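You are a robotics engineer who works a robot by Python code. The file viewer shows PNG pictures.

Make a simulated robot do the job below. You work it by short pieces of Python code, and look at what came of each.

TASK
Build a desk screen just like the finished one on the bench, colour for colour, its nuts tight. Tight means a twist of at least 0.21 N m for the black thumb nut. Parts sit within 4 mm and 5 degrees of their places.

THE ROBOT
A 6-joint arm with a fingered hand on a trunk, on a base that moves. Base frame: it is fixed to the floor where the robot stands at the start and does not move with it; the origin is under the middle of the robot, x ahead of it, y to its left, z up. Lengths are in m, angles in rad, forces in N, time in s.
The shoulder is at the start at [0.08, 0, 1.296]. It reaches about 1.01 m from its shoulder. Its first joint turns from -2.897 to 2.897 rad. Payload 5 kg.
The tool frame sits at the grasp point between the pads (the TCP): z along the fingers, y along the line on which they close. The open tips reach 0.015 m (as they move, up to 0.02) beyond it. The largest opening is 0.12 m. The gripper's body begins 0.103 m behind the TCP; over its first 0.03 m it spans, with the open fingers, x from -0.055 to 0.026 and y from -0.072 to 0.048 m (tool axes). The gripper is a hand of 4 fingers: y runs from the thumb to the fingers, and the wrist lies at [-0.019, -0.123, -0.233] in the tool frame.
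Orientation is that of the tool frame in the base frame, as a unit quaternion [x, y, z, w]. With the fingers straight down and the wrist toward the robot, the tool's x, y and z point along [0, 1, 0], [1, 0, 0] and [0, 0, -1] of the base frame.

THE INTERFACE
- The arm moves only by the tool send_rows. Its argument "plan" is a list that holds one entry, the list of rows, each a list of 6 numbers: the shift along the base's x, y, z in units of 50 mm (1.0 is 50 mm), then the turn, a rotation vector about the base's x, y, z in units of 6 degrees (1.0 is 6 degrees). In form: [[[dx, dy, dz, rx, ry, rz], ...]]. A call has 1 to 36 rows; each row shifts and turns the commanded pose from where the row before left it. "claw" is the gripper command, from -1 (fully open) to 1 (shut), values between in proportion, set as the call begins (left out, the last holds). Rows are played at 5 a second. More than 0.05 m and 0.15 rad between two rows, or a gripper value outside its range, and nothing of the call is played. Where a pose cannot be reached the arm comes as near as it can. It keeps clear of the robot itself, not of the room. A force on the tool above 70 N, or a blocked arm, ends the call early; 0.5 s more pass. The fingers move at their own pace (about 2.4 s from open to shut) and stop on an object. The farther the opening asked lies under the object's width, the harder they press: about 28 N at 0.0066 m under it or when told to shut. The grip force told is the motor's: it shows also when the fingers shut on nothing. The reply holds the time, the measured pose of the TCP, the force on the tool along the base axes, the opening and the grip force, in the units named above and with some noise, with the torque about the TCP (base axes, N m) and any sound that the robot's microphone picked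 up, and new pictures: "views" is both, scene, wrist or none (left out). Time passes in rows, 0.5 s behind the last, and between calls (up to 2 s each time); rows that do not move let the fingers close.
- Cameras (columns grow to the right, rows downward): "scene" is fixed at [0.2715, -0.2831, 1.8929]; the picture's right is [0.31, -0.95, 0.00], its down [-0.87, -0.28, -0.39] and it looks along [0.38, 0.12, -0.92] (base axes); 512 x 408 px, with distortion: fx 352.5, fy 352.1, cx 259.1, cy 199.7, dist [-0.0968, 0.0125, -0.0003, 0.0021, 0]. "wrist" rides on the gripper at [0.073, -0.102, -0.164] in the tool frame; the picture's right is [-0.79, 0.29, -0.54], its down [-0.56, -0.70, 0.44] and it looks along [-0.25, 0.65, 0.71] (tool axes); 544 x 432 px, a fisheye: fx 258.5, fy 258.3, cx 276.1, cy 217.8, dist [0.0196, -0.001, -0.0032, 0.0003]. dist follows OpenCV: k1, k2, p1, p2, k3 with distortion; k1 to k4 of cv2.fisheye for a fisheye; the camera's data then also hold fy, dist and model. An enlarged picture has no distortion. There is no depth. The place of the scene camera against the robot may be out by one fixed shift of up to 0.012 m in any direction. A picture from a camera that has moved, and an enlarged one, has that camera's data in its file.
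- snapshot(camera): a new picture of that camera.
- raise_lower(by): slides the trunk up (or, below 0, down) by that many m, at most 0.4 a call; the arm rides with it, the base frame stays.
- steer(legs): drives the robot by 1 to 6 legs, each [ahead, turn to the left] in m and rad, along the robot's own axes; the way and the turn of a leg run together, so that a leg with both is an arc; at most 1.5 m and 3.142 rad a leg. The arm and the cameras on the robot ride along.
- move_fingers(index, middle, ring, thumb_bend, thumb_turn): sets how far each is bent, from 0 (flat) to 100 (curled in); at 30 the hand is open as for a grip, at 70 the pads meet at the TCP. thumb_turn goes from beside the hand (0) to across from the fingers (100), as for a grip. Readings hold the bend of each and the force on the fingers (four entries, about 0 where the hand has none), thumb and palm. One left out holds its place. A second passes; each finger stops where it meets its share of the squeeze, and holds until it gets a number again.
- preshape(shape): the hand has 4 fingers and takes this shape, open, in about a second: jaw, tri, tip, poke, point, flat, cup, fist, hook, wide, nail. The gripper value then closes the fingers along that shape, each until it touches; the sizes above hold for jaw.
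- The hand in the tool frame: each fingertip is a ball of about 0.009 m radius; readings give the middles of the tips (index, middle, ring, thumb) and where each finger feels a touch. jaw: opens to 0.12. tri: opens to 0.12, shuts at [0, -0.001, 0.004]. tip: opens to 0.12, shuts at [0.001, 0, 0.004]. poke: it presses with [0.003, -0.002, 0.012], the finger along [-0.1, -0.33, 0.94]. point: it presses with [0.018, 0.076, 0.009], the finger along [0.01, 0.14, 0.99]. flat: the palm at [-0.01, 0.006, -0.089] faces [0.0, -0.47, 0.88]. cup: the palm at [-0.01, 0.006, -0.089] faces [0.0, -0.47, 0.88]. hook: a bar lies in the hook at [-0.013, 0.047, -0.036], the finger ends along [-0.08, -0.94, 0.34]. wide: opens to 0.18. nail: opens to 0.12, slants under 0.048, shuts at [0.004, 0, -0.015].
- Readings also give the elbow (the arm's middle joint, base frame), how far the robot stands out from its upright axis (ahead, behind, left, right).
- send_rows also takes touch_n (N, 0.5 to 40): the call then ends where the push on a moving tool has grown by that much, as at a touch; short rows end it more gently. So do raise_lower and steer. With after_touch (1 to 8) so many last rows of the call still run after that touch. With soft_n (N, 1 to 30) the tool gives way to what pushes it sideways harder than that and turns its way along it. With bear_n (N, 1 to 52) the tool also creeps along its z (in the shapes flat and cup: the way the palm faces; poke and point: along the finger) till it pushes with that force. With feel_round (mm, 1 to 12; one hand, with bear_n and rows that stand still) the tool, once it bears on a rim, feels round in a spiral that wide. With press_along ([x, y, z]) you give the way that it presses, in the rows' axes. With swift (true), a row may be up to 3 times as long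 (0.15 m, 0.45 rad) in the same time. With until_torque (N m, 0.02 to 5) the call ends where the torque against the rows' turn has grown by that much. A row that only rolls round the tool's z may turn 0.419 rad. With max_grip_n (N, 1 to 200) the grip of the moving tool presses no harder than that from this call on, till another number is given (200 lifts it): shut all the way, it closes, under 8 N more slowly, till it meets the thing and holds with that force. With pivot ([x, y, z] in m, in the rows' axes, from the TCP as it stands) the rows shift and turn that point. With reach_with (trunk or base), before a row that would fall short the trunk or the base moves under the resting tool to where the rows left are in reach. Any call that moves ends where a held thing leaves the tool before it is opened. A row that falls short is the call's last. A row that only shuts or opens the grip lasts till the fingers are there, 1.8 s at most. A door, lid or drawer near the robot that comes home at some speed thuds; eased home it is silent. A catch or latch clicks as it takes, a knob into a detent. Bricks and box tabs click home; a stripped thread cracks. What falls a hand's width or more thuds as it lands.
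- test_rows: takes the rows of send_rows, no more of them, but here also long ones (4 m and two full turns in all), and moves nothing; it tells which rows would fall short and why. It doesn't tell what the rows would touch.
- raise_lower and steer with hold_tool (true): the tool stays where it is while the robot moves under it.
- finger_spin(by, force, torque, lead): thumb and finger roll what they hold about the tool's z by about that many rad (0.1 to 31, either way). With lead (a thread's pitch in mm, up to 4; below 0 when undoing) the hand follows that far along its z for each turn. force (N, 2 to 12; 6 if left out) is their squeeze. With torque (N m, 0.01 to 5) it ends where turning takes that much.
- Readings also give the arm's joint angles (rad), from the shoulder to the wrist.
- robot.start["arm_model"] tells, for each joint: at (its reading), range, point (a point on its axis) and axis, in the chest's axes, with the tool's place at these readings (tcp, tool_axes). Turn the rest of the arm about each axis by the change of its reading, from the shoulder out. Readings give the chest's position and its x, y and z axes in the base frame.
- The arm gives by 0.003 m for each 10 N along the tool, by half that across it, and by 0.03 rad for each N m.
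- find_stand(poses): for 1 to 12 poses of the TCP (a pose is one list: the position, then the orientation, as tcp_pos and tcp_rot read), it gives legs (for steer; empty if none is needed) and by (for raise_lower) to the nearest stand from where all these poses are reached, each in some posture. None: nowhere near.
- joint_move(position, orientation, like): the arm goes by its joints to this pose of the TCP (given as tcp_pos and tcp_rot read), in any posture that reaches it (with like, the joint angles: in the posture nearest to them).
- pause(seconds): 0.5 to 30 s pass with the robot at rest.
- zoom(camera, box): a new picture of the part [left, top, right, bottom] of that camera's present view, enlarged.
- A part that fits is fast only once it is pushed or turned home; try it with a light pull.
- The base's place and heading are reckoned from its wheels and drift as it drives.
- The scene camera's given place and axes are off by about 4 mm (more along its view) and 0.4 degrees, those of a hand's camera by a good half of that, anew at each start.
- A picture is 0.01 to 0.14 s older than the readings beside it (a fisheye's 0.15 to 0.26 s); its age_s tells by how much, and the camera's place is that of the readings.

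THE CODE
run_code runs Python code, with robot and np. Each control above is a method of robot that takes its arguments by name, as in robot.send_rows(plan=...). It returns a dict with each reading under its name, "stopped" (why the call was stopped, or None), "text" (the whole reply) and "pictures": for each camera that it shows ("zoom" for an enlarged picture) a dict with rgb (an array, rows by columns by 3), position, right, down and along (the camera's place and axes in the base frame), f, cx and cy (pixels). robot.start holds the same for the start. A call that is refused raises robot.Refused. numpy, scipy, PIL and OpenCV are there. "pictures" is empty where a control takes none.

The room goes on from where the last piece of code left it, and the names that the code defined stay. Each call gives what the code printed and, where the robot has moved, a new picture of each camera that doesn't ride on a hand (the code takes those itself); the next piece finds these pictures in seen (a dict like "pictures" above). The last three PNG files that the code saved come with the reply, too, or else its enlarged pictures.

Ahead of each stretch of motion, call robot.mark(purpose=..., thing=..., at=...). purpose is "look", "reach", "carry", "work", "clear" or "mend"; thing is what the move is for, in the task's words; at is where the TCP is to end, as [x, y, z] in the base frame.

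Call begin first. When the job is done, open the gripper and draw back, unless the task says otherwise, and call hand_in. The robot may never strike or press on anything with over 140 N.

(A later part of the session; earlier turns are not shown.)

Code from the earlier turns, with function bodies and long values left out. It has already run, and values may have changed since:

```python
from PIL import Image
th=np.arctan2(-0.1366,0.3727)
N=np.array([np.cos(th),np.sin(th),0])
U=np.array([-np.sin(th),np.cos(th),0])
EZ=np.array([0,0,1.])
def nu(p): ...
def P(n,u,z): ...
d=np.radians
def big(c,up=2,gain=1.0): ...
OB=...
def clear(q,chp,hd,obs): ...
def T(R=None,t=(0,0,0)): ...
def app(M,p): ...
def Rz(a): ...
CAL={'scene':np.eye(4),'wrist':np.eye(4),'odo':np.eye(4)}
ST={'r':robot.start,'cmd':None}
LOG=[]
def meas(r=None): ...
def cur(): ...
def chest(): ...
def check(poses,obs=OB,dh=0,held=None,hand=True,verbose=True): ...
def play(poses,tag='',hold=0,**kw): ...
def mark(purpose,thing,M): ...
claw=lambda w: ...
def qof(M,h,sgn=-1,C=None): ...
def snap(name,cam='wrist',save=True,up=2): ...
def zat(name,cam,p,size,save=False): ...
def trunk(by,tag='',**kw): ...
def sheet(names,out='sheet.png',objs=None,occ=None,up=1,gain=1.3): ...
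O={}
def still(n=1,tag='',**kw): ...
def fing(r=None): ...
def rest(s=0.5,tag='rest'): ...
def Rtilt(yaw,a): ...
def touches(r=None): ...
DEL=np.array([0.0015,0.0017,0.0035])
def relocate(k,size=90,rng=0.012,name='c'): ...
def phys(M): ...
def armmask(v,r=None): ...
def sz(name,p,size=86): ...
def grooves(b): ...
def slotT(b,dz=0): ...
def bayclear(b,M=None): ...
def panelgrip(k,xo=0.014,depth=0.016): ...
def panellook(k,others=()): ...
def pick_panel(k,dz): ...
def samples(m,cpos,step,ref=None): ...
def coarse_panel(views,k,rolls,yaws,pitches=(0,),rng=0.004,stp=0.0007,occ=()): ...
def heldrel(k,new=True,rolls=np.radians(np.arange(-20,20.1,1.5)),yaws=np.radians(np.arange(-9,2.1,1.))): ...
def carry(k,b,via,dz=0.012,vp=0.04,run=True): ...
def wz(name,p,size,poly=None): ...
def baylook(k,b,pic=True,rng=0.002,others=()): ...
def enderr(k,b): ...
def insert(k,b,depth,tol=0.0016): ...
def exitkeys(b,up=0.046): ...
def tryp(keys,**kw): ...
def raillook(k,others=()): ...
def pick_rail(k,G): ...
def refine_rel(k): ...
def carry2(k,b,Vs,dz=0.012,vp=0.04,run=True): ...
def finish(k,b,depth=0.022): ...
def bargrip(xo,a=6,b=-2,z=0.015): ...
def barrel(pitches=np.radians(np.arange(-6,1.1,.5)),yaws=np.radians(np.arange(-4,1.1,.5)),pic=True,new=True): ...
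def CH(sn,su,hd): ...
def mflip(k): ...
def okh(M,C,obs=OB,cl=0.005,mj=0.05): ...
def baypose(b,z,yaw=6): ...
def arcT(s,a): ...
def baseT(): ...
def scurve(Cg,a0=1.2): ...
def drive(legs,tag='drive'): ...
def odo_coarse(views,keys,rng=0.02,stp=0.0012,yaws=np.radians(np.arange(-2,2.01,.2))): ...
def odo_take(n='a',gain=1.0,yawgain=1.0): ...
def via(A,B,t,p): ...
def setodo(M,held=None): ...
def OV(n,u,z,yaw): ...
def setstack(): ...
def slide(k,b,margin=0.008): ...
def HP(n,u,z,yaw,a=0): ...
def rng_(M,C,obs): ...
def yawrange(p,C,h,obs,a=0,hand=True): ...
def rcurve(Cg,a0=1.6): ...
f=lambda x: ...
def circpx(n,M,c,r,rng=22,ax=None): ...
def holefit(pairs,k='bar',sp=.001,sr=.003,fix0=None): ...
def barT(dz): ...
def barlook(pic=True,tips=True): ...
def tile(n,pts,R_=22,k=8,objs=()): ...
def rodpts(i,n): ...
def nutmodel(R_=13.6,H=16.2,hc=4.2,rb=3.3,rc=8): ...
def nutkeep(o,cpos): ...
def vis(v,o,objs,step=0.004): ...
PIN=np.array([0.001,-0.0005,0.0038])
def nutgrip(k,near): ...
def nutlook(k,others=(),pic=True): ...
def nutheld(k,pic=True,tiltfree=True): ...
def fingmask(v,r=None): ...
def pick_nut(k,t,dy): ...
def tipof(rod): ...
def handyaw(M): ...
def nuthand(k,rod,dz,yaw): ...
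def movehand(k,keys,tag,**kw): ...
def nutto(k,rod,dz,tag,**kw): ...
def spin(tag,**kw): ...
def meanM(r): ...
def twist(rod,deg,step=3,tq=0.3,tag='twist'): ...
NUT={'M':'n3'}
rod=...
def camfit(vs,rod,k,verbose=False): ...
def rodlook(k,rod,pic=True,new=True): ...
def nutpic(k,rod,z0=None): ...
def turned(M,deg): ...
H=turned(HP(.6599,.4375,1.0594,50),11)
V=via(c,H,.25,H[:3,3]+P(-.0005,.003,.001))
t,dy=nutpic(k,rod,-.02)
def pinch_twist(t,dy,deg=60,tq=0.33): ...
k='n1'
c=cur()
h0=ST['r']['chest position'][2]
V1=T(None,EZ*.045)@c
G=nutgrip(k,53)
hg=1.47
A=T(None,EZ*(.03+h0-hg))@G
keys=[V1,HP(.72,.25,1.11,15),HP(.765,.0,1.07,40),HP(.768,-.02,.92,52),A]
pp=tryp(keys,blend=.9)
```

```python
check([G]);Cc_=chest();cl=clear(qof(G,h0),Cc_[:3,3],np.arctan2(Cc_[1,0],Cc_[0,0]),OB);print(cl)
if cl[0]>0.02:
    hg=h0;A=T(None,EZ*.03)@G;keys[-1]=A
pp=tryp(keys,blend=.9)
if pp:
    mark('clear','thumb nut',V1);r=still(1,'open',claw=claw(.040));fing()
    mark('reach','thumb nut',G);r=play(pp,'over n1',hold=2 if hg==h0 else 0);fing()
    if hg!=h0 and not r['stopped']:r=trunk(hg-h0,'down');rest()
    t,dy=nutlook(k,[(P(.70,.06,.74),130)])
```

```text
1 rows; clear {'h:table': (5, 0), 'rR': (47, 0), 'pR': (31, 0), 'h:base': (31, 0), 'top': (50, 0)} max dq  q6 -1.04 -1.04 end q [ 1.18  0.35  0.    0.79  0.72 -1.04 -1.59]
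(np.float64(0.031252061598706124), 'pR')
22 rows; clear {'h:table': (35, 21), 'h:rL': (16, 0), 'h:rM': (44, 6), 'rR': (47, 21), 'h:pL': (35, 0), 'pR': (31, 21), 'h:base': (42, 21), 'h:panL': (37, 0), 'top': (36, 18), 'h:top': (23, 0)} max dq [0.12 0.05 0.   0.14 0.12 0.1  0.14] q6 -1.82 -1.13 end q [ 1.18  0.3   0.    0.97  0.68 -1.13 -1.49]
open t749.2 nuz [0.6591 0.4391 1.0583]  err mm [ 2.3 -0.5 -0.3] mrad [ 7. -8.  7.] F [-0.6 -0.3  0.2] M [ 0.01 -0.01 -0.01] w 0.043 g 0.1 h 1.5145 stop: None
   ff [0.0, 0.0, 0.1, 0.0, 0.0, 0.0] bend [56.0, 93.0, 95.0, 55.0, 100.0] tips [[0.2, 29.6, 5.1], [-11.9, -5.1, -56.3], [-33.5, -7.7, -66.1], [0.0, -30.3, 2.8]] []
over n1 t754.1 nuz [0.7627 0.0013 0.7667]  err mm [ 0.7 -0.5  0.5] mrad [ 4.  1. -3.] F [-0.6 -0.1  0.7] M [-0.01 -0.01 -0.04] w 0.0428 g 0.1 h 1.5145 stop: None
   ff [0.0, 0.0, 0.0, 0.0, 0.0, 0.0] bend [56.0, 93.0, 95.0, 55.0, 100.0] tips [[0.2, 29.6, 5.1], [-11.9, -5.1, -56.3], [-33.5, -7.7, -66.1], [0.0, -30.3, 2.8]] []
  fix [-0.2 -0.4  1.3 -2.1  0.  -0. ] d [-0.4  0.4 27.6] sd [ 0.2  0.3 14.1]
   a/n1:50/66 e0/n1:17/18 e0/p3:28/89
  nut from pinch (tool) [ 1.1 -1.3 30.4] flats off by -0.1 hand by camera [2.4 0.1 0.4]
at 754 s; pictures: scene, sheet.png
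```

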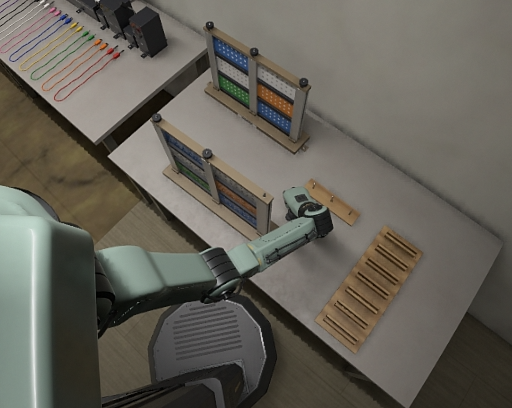

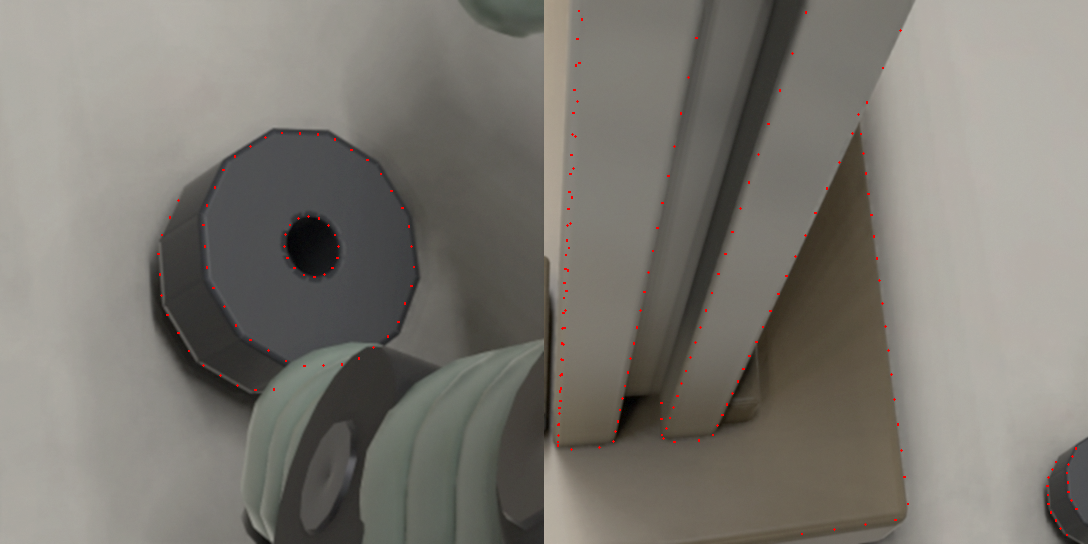

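```python
t=np.array([0.7,-1.0,29.2])
ok=pick_nut(k,t,0);print(ok)
if ok:
    nutheld(k)
    rod='R';c=cur();H=nuthand(k,rod,0.020,42)
    keys=[T(None,EZ*.17-U*.012+N*.004)@c,HP(.745,-.005,1.09,45),T(None,EZ*.008+N*.025)@H,H]
    pp=tryp(keys,blend=.8)
```

```text
down t756.0 nuz [0.761  0.0002 0.7375]  err mm [ 0.2 -1.2 -0.3] mrad [ 2. -0. -3.] F [-0.3  1.1  0. ] M [-0.02  0.    0.02] w 0.0428 g 0.1 h 1.5145 stop: None
   ff [0.0, 0.0, 0.1, 0.0, 0.0, 0.0] bend [56.0, 93.0, 95.0, 55.0, 100.0] tips [[0.2, 29.6, 5.1], [-11.9, -5.1, -56.3], [-33.5, -7.7, -66.1], [0.0, -30.3, 2.8]] []
  nut from pinch [ 0.4 -0.4  2.4]
pinch t758.0 nuz [0.761  0.0002 0.7375]  err mm [ 0.2 -1.2 -0.3] mrad [ 2.  2. -3.] F [ 0.5 -0.4 -1.1] M [ 0.01  0.04 -0.02] w 0.0228 g 11.6 h 1.5145 stop: None
   ff [10.2, 0.0, 0.1, 0.0, 10.1, 0.0] bend [64.0, 99.0, 100.0, 61.0, 100.0] tips [[1.8, 17.1, 4.0], [-11.3, -4.9, -66.7], [-32.5, -6.7, -75.0], [-0.1, -23.3, 2.1]] ['touch: [[0.0006, 0.0102, 0.0043], -, -, [0.001, -0.0158, 0.0026]]']
True
  fix [-0.  0.  0.  0. -0.  0.] d [-0.2 -0.2  0.4  4.6 -4.4 19.8] sd [ 0.3  0.2  0.5 12.1  5.8 17.7]
   a/n1:34/47
  nut from pinch (tool) [ 0.9 -2.3  2. ] axis in tool (deg) [-0.4  0.1] tilt [-0.27 -0.14]
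14 rows; clear {'h:table': (16, 0), 'rR': (49, 0), 'h:rR': (34, 12), 'pR': (33, 0), 'h:base': (33, 0), 'top': (34, 3), 'h:top': (52, 12)} max dq [0.02 0.07 0.   0.16 0.03 0.11 0.09] q6 -1.94 -1.07 end q [ 1.14  0.09  0.    2.29  0.58 -1.94 -0.68]
at 758 s; pictures: scene, before.png, sheet.png
```

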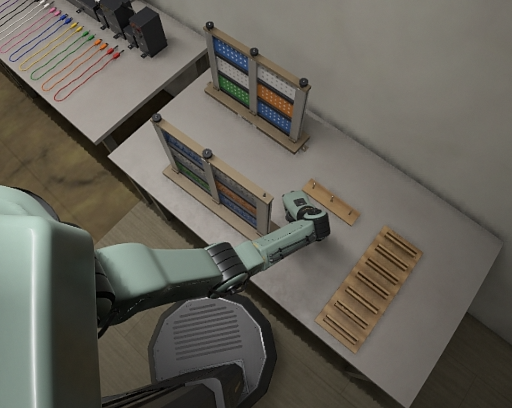

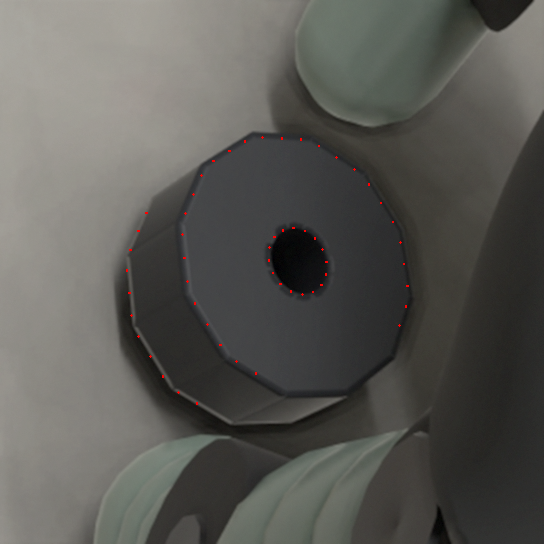

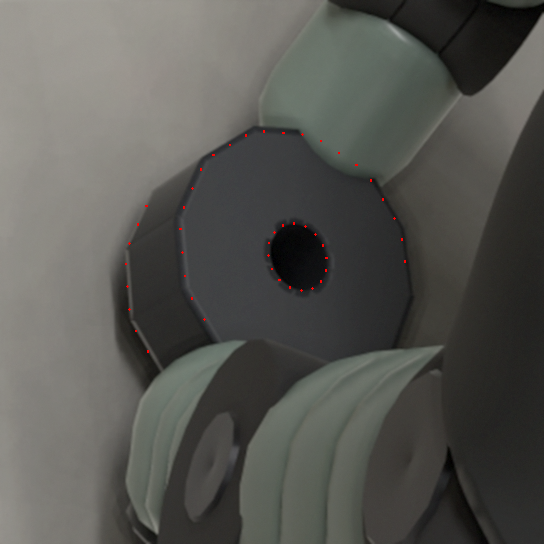

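```python
mark('carry','thumb nut',nuthand(k,rod,-.016,42))
r=movehand(k,keys,'over rod',blend=0.8,hold=3);fing()
e=rodlook(k,rod)
```

```text
over rod t761.6 nuz [0.6599 0.0403 1.0987]  err mm [-0.2 -1.6 -0.6] mrad [ 4. -1. -1.] F [ 1.1 -0.2 -1.1] M [-0.    0.01 -0.01] w 0.0225 g 12.2 h 1.5145 stop: None
   ff [10.2, 0.0, 0.0, 0.0, 10.2, 0.0] bend [64.0, 100.0, 100.0, 61.0, 100.0] tips [[1.8, 17.1, 4.0], [-10.7, -2.1, -69.6], [-33.5, -4.9, -78.5], [-0.1, -23.3, 2.1]] ['touch: [[0.001, 0.0114, 0.0045], -, -, [0.0014, -0.0147, 0.0031]]']
  slid by [-0.1 -0.  -0. ]
  slid by [-0.1 -0.  -0. ]
  bore-tip (n,u,up) [ 1.14  2.84 18.86] tilt [-1.87 -1.44] | from pinch [ 0.8 -2.   1.8] axis in tool [0.  2.2] | hand by camera [ 2.   1.4 -1.2]
at 762 s; pictures: scene, sheet.png, tiles.png
```

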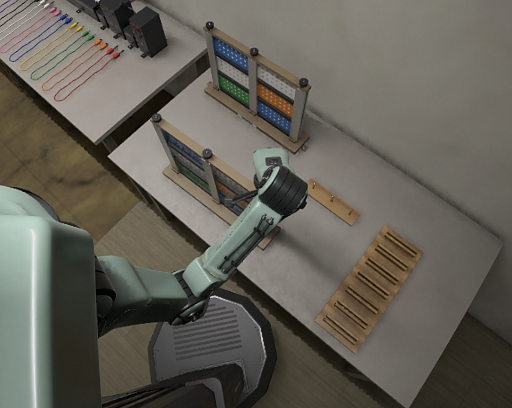

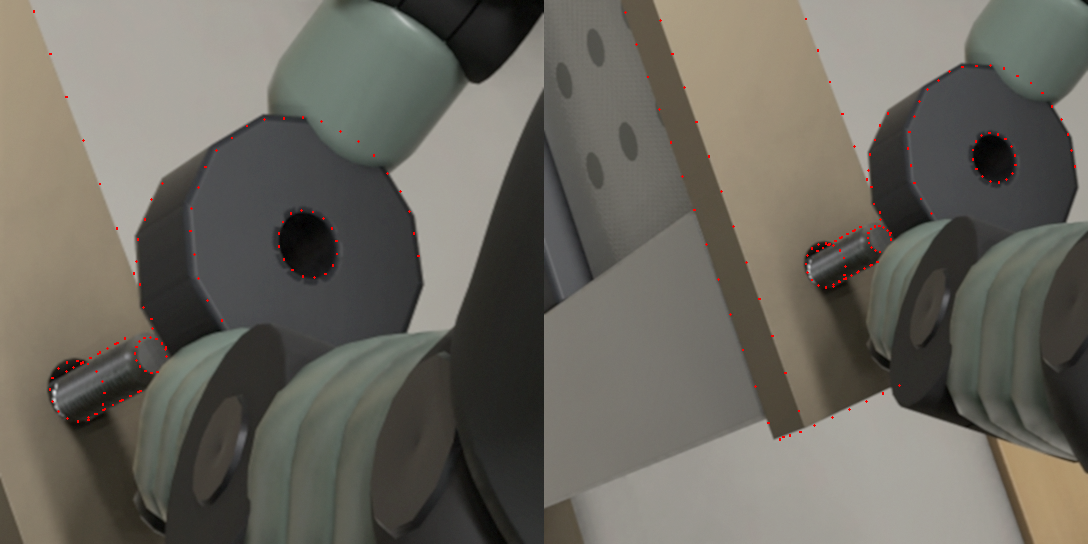

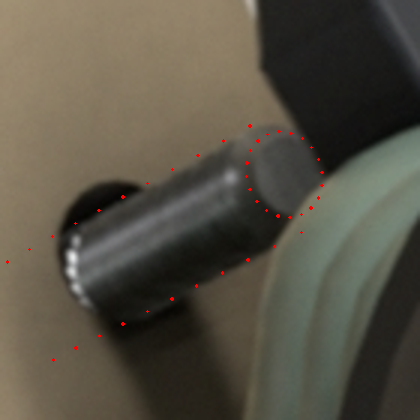

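```python
r=nutto(k,rod,.003,'align',vp=0.006,acc=1,blend=.3,hold=3);fing()
e=rodlook(k,rod)
```

```text
align t763.1 nuz [0.6602 0.0387 1.084 ]  err mm [ 1.2 -0.3  0.6] mrad [ 2.  1. -1.] F [ 0.4  0.5 -0.5] M [ 0.01 -0.02 -0.01] w 0.0225 g 11.9 h 1.5145 stop: None
   ff [10.0, 0.0, 0.0, 0.0, 10.1, 0.0] bend [64.0, 100.0, 100.0, 61.0, 100.0] tips [[1.8, 17.1, 4.0], [-10.7, -2.1, -69.6], [-33.5, -4.9, -78.5], [-0.1, -23.3, 2.1]] ['touch: [[0.0007, 0.0114, 0.0046], -, -, [0.0008, -0.0152, 0.0029]]']
  slid by [ 0.1 -0.5  0. ]
  slid by [-0.  -0.5 -0. ]
  bore-tip (n,u,up) [ 1.13 -0.36  2.91] tilt [-2.69 -2.2 ] | from pinch [ 1.  -2.   1.4] axis in tool [-0.1  3.3] | hand by camera [ 3.2  0.6 -1.7]
at 763 s; pictures: scene, sheet.png, tiles.png
```

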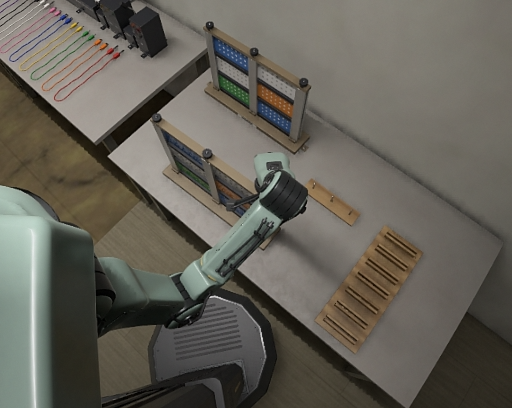

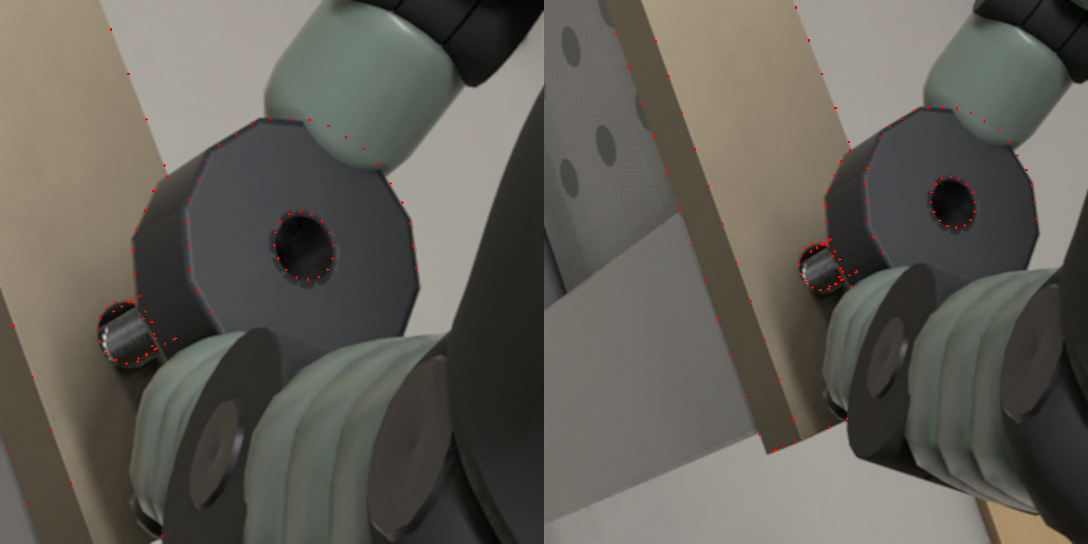

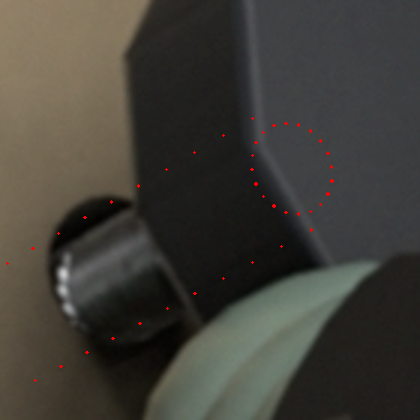

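```python
z0=(CAL['odo']@meas())[2,3]
r=trunk(-0.023,'onto rod',touch_n=3);fing();print('went',(z0-(CAL['odo']@meas())[2,3])*1000)
e=rodlook(k,rod)
```

```text
onto rod t765.3 nuz [0.6603 0.039  1.0628]  F [0.3 0.7 1. ] M [-0.05  0.01  0.01] w 0.022 g 11.9 h 1.4936 stop: the force on the tool changed by as much as was asked; the commanded pose is now the measured one
   ff [10.6, 0.0, 0.0, 0.0, 9.9, 0.1] bend [64.0, 100.0, 100.0, 61.0, 100.0] tips [[2.5, 17.0, 5.2], [-10.7, -2.1, -69.6], [-33.5, -4.9, -78.5], [0.6, -22.0, 2.6]] ['touch: [[0.0011, 0.0107, 0.0048], -, -, [0.0015, -0.0152, 0.0027]]']
went 21.20000000000011
  slid by [ 0.1 -0.6  0. ]
  slid by [ 0.1 -0.2  0. ]
  bore-tip (n,u,up) [  1.57   0.24 -17.53] tilt [-2.66 -2.44] | from pinch [ 1.2 -2.4  1.1] axis in tool [0.1 3.5] | hand by camera [ 2.7  1.4 -1.9]
at 765 s; pictures: scene, sheet.png, tiles.png
```

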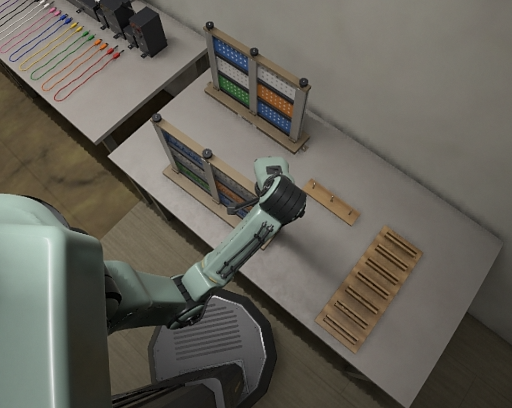

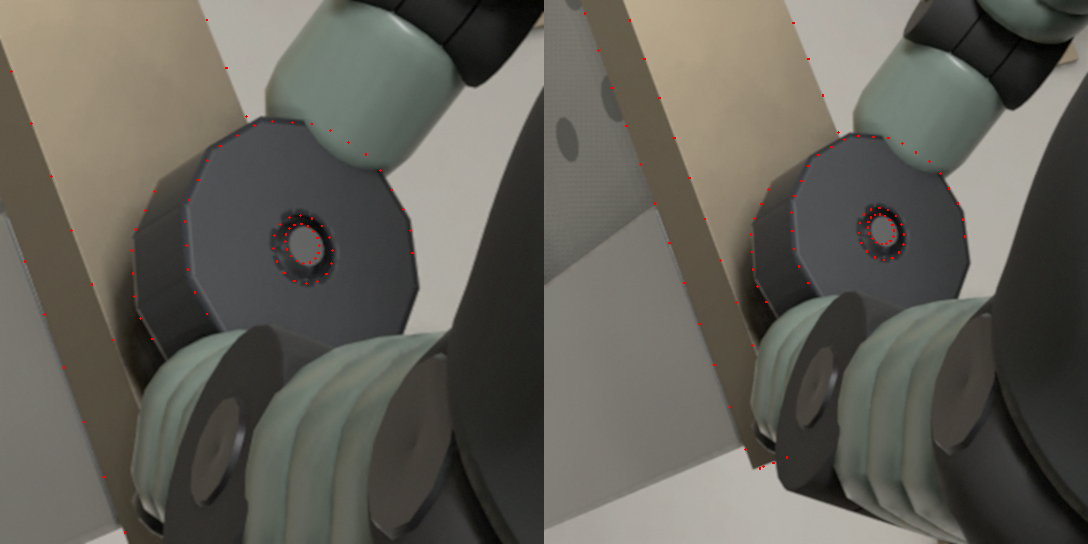

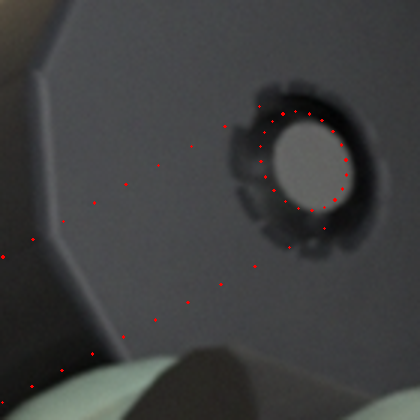

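```python
HC=CAL['odo']@meas();mark('work','thumb nut',T(None,-EZ*.0035)@cur())
r=spin('spin',by=21,force=8,lead=1.0,torque=0.06)
t,dy=nutpic(k,rod,-.0195)
```

```text
spin t814.9 nuz [0.6599 0.0377 1.0597]  F [-0.4  0.1 -0.3] M [0. 0. 0.] w 0.0331 g 0.1 h 1.4935 stop: the twist at the wrist rose to the torque asked for
   ff [0.1, 0.0, 0.1, 0.1, 0.0, 0.1] bend [61.0, 96.0, 97.0, 58.0, 100.0] tips [[2.1, 23.1, 5.4], [-11.3, -2.8, -60.8], [-33.6, -7.8, -69.8], [-0.8, -25.9, 3.0]] []
    ['fingers rolled: 18.797', 'strokes: 25', 'stopped: the twist at the wrist rose to the torque asked for']
  nut bottom-tip [ -0.01   0.1  -19.9 ] flats off 9 from pinch [ 2.3 -2.5  0.7] hand yaw 42.0
at 815 s; pictures: scene, sheet.png
```

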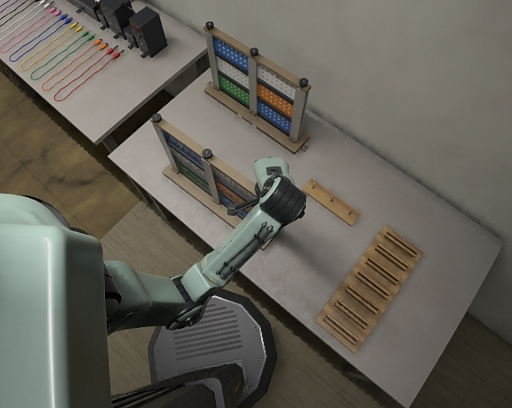

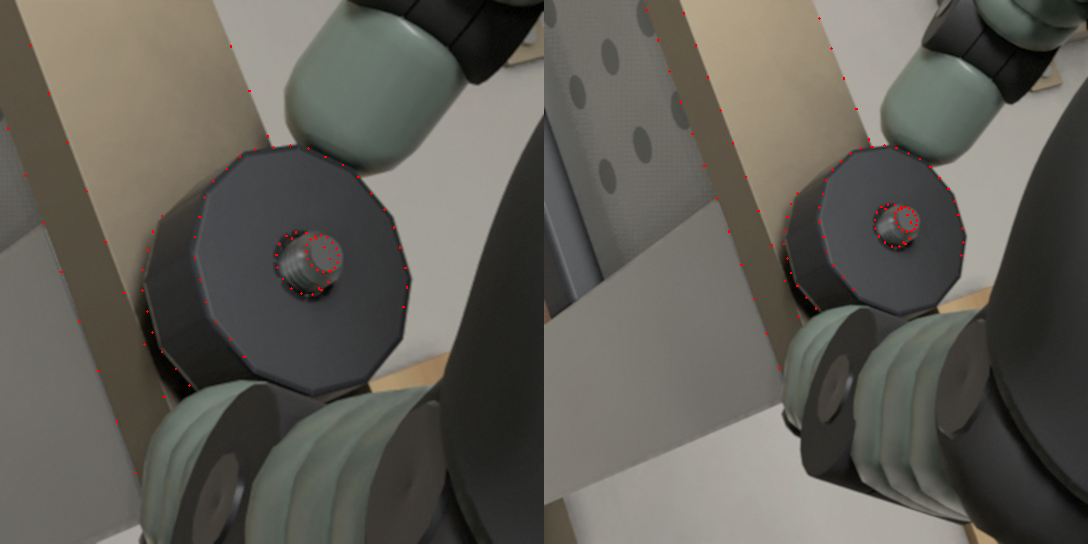

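```python
c=cur();G=T(None,c[:3,:3]@(np.array([1.0,-0.5,0.0])/1000))@turned(c,9)
mark('work','thumb nut',G)
pp=tryp([G],vr=.1,acc=1)
if pp:
    r=play(pp,'flats');r=still(3,'pinch',claw=1.0,max_grip_n=200);fing()
    if r['finger_force']>15:
        ST['wv']=snap('v',save=False);zat('a2','wrist',tipof(rod)-EZ*.008,70)
        r=twist(rod,67.5,step=2.5,tq=0.33-max(r['ft_torque'][2],0));m0=r['ft_torque'][2];r=rest();print('torque held',m0,r['ft_torque'][2])
        ST['wv']=snap('v',save=False);zat('a3','wrist',tipof(rod)-EZ*.008,70);sheet(['a2','a3'])
```

```text
3 rows; clear {'h:rR': (13, 0), 'h:pR': (24, 2), 'h:panR': (25, 2), 'h:top': (12, 1)} max dq [0.01 0.02 0.   0.02 0.04 0.03 0.06] q6 -1.95 -1.9 end q [ 1.17  0.1   0.    2.21  0.65 -1.95 -0.83]
flats t815.8 nuz [0.6602 0.0387 1.0585]  err mm [ 0.9  0.5 -1.2] mrad [-2.  0.  0.] F [-0.1  0.2  0.3] M [-0.02  0.02  0.01] w 0.0311 g 0.0 h 1.4935 stop: None
pinch t817.3 nuz [0.6592 0.0382 1.0585]  err mm [-0.1  0.  -1.2] mrad [-2.  0.  0.] F [-2.1 -2.6  0.1] M [ 0.   -0.01 -0.02] w 0.0198 g 28.4 h 1.4935 stop: None
   ff [24.0, 0.1, 0.0, 0.1, 27.1, 0.1] bend [64.0, 97.0, 99.0, 63.0, 100.0] tips [[2.5, 17.9, 4.8], [-11.3, -5.1, -64.3], [-33.0, -8.5, -73.8], [0.2, -19.5, 3.2]] ['touch: [[0.0016, 0.0126, 0.0039], -, -, [0.0015, -0.0139, 0.0032]]']
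twist t825.6 nuz [0.6561 0.0354 1.0588]  F [ 0.9 -4.8 -0.2] M [-0.01 -0.    0.3 ] w 0.0194 g 28.0 h 1.4964 stop: stopped in row 27: the torque grew by the amount asked; the commanded pose is now the measured one
   ff [28.8, 0.0, 0.0, 0.1, 28.7, 0.0] bend [63.0, 100.0, 100.0, 63.0, 100.0] tips [[5.4, 19.2, 4.5], [-11.2, -2.9, -68.6], [-33.1, -5.0, -77.8], [2.5, -20.1, 2.6]] ['touch: [[0.0036, 0.0128, 0.005], -, -, [0.0047, -0.0132, 0.0028]]']
  hand turned 62.8 deg ['stopped in row 27: the torque grew by the amount asked; the commanded pose is now the measured one']
rest t826.1 nuz [0.6561 0.0354 1.0588]  F [ 0.6 -4.5  0.4] M [-0.01  0.02  0.33] w 0.0194 g 28.2 h 1.4964 stop: None
torque held 0.3 0.33
at 826 s; pictures: scene, sheet.png
```

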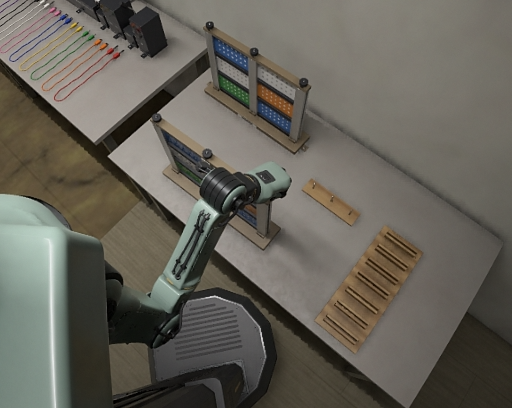

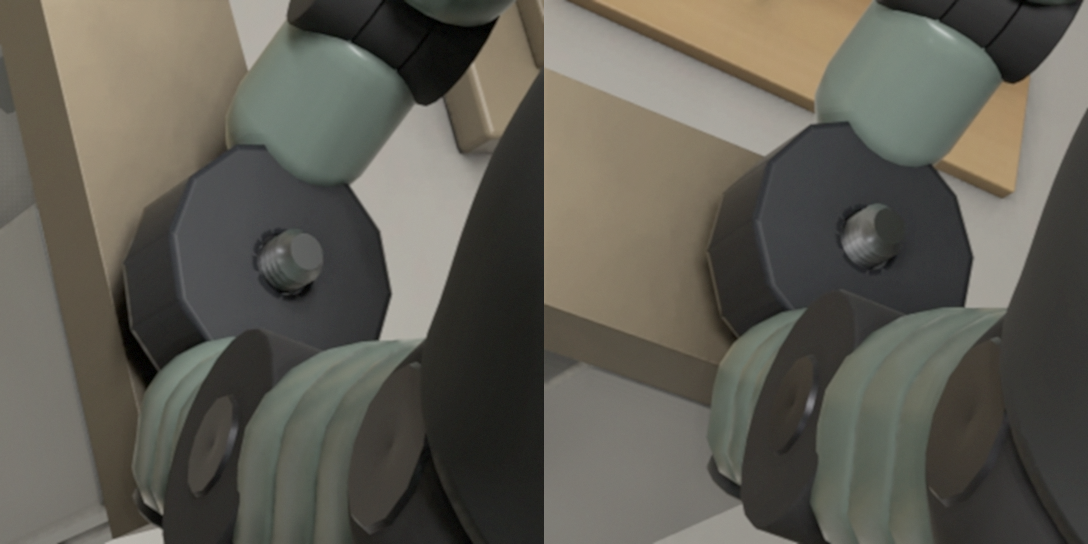

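```python
O['n1']['T']=T(Rz(th),tipof('R')-EZ*.02);NUT['R']='n1'
c=cur();V1=T(None,EZ*.04)@c;E=HP(.60,-.17,1.11,handyaw(c))
pp=tryp([V1,E],blend=.7)
if pp:
    mark('clear','thumb nut',E);r=still(1,'open',claw=claw(.05));fing()
    r=play(pp,'draw back',claw=-1.0,hold=2)
    ST['wv']=snap('w')
    zat('c','scene',P(.66,.245,.90),170);zat('d','scene',P(1.04,.38,.90),150)
    big('c',2).save('mine.png');big('d',2).save('sample.png')
```

```text
9 rows; clear {'h:rR': (16, 0), 'h:pR': (34, 0), 'h:panR': (41, 0), 'h:top': (22, 0)} max dq [0.13 0.04 0.   0.04 0.08 0.07 0.08] q6 -1.91 -1.7 end q [ 1.6   0.06  0.    2.44  0.33 -1.91 -0.33]
open t828.2 nuz [0.6566 0.0365 1.059 ]  F [ 0.1  0.3 -0.1] M [ 0.01 -0.04 -0.02] w 0.0506 g 0.0 h 1.4947 stop: None
   ff [0.0, 0.1, 0.0, 0.0, 0.1, 0.1] bend [52.0, 93.0, 95.0, 53.0, 100.0] tips [[-0.3, 33.7, 5.4], [-11.8, -4.7, -55.9], [-32.5, -8.8, -65.8], [0.5, -34.9, 2.7]] []
draw back t830.5 nuz [ 0.6007 -0.1702  1.1106]  err mm [ 0.7 -0.2  0.6] mrad [ 0. -6. -9.] F [ 0.1 -0.5  0. ] M [-0.03  0.03 -0.02] w 0.1128 g 0.2 h 1.4947 stop: None
at 831 s; pictures: scene, w.png, mine.png, sample.png
```

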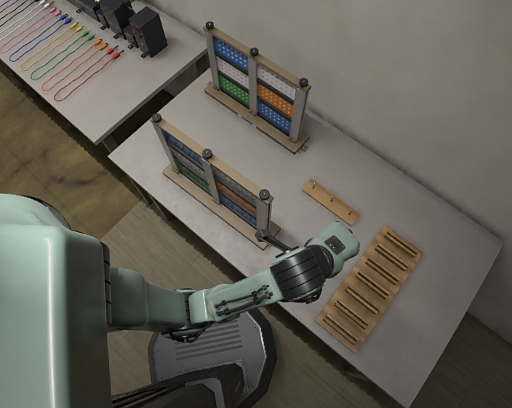

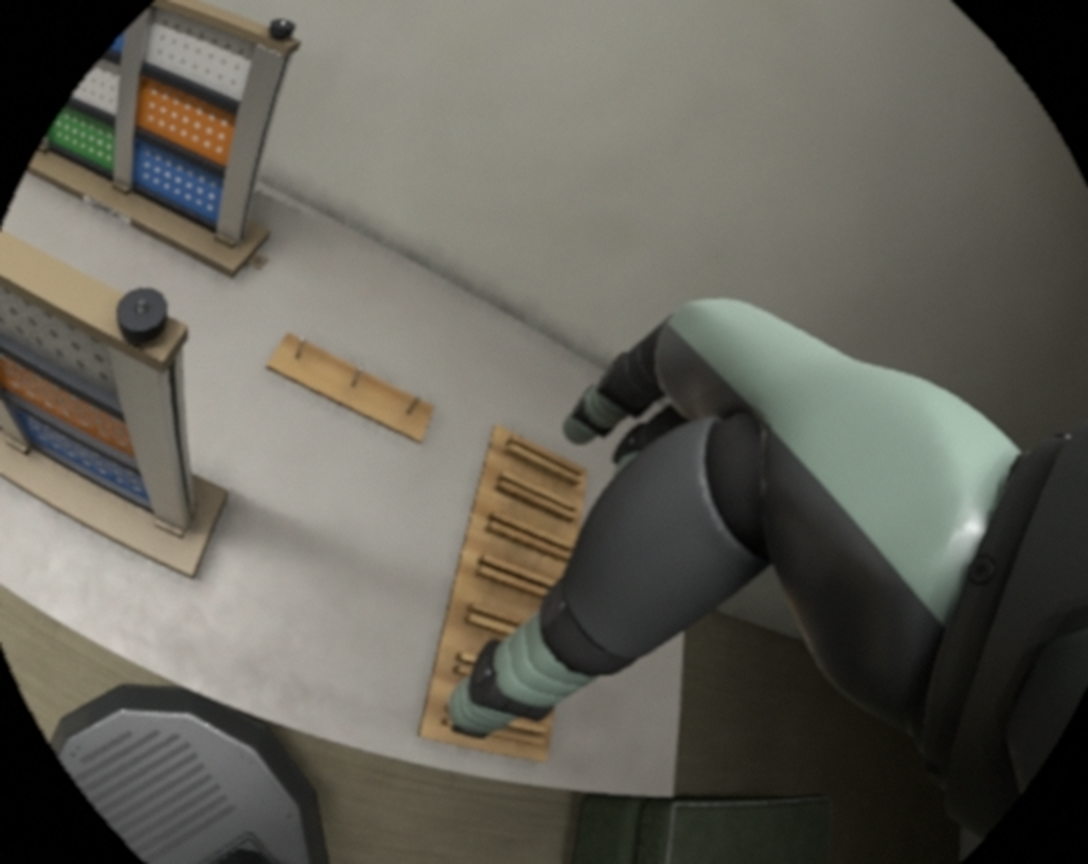

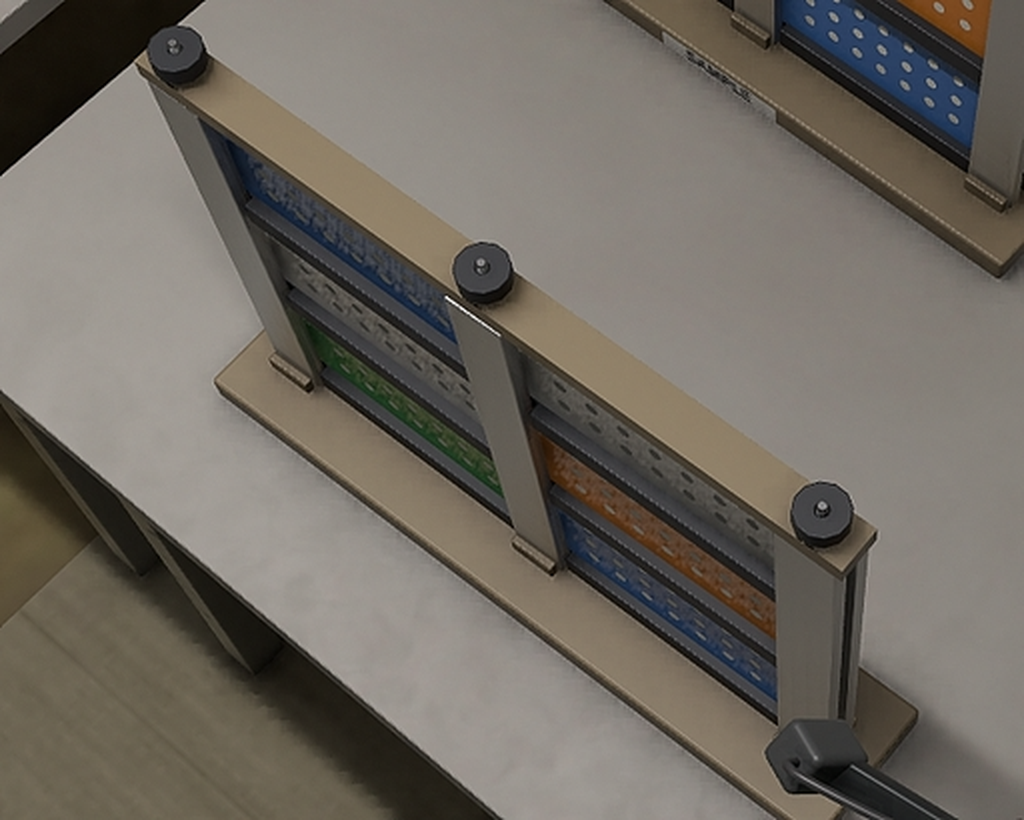

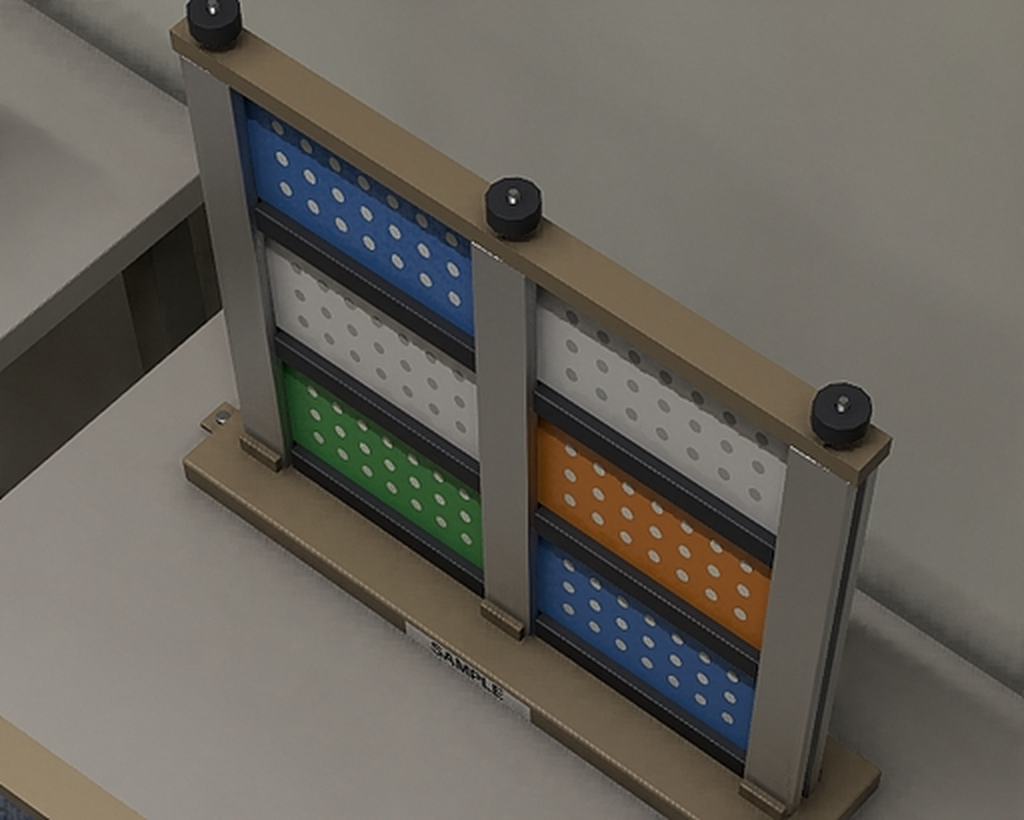

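```python
ks=['p1','p2','p3','F','R2','L1','L2','L3','R1','g','b2','w2','o','w1','b1','bar','n1','n2','n3']
for j in ks:print(j,nu(O[j]['T'][:3,3]).round(4),end='; ')
zat('c','scene',P(.66,.36,.93),90);zat('d','scene',P(.66,.14,.93),100);zat('e','scene',P(.66,.34,.79),86);zat('f','scene',P(.66,.14,.79),86)
sheet(['c','d','e','f'],objs=[O[j] for j in ks+['base']],up=2)
std=('t:','tcp_','wrist_f','ft_t','gripper_w','finger_f','shape','bend','finger forces','fingertips','touch:','joint','elbow','trunk t','robot x','stands','chest','mean force','stopped','fingers rolled','strokes')
print();print([(x['t'],l) for x in LOG for l in x['text'].split('\n') if not l.startswith(std)])
print('max force',max((round(float(np.linalg.norm(x['wrist_force'])),1),x['t']) for x in LOG))
```

```text
p1 [0.6609 0.4457 0.7353]; p2 [0.659  0.2426 0.7353]; p3 [0.659  0.0423 0.7353]; F [0.6592 0.3437 0.7353]; R2 [0.6589 0.143  0.7353]; L1 [0.659  0.1429 0.8313]; L2 [0.6593 0.3437 0.9273]; L3 [0.6593 0.3439 0.8313]; R1 [0.6591 0.1429 0.9273]; g [0.6595 0.3442 0.7513]; b2 [0.6589 0.143  0.7513]; w2 [0.6593 0.3436 0.8473]; o [0.659  0.1429 0.8473]; w1 [0.6587 0.1424 0.9433]; b1 [0.6591 0.3436 0.9433]; bar [0.6598 0.2436 1.0263]; n1 [0.6586 0.0426 1.0378]; n2 [0.6596 0.4436 1.0378]; n3 [0.6591 0.2431 1.0378]; 
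[(298.4, "out of reach, approached as far as the arm can: row 3 (row 3: the arm would meet the robot's body; short by 0.003 m and 0.0 rad)")]
max force (6.4, 746.6)
at 833 s; pictures: none, as the robot has not moved
```

```python
sheet(['c','d','e','f'],out='final.png',objs=[O[j] for j in ks+['base']],up=2)
import os;print(os.path.getsize('final.png'),Image.open('final.png').size)
Image.open('final.png').resize((1536,1230)).save('final2.png')
```

```text
2857998 (2048, 1640)
at 833 s; pictures: final2.png
```

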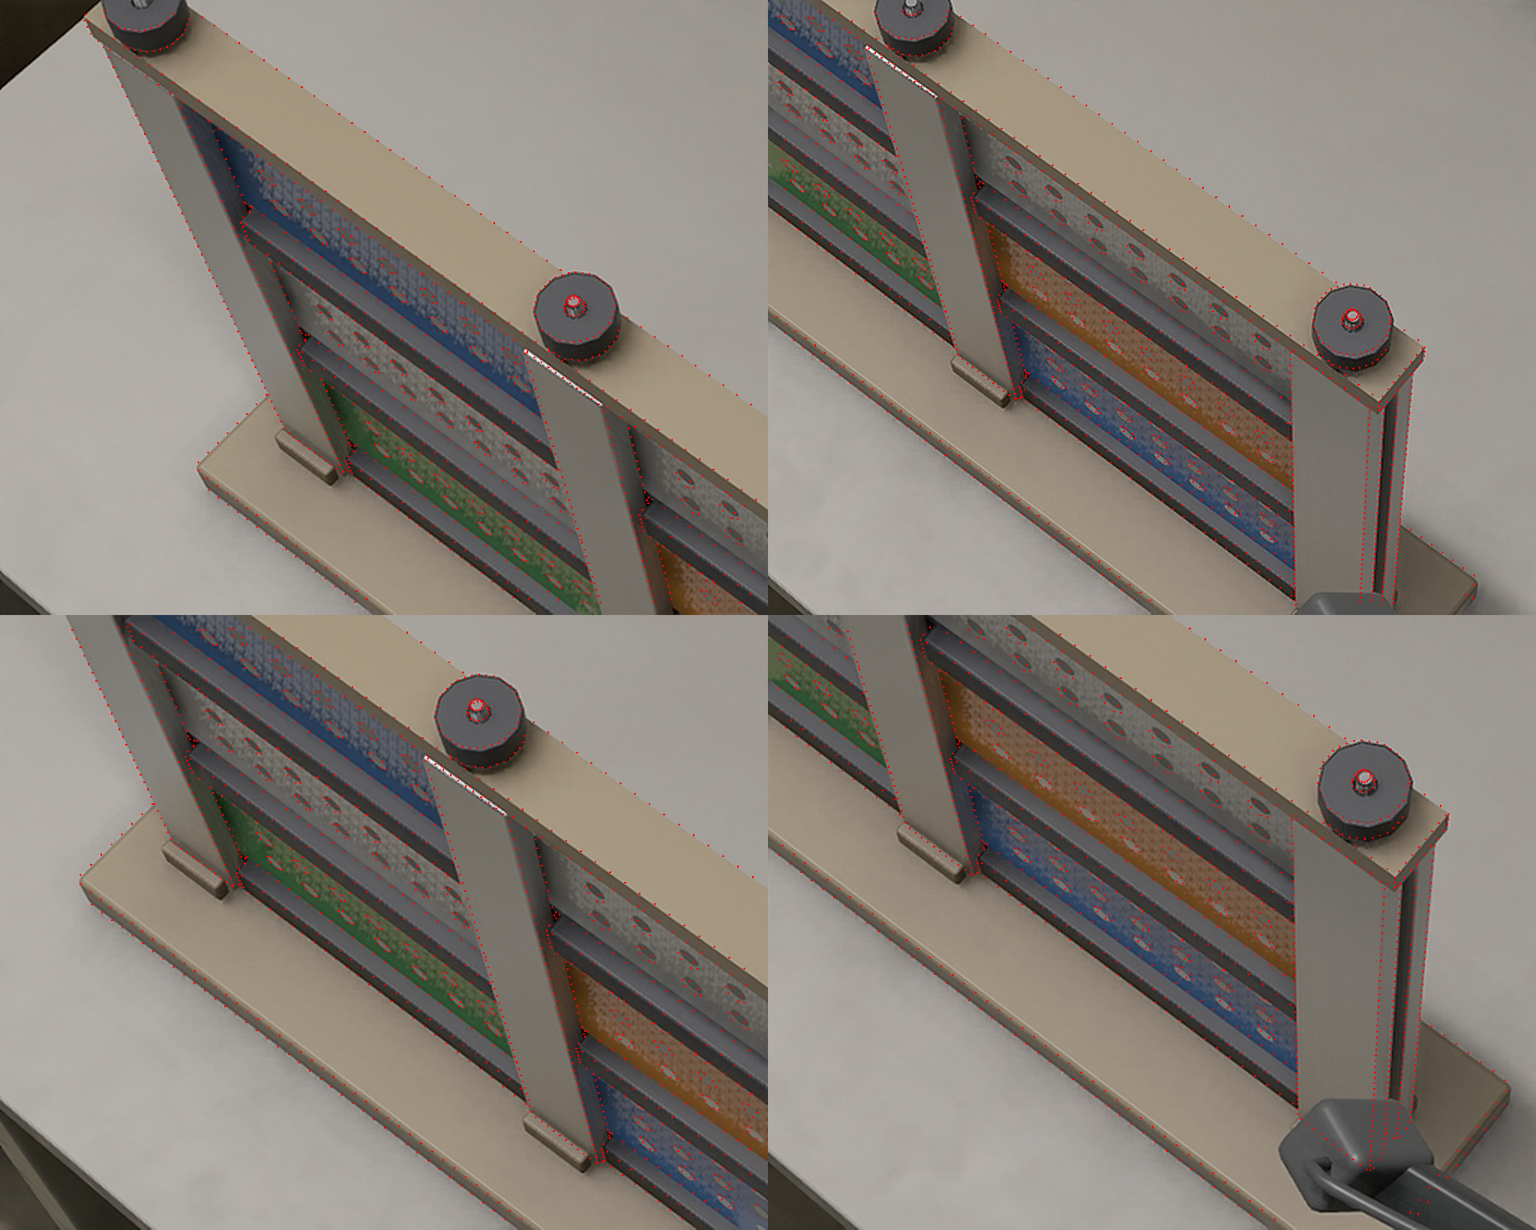

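Request:
hand_in()

```text
Handed in.
```

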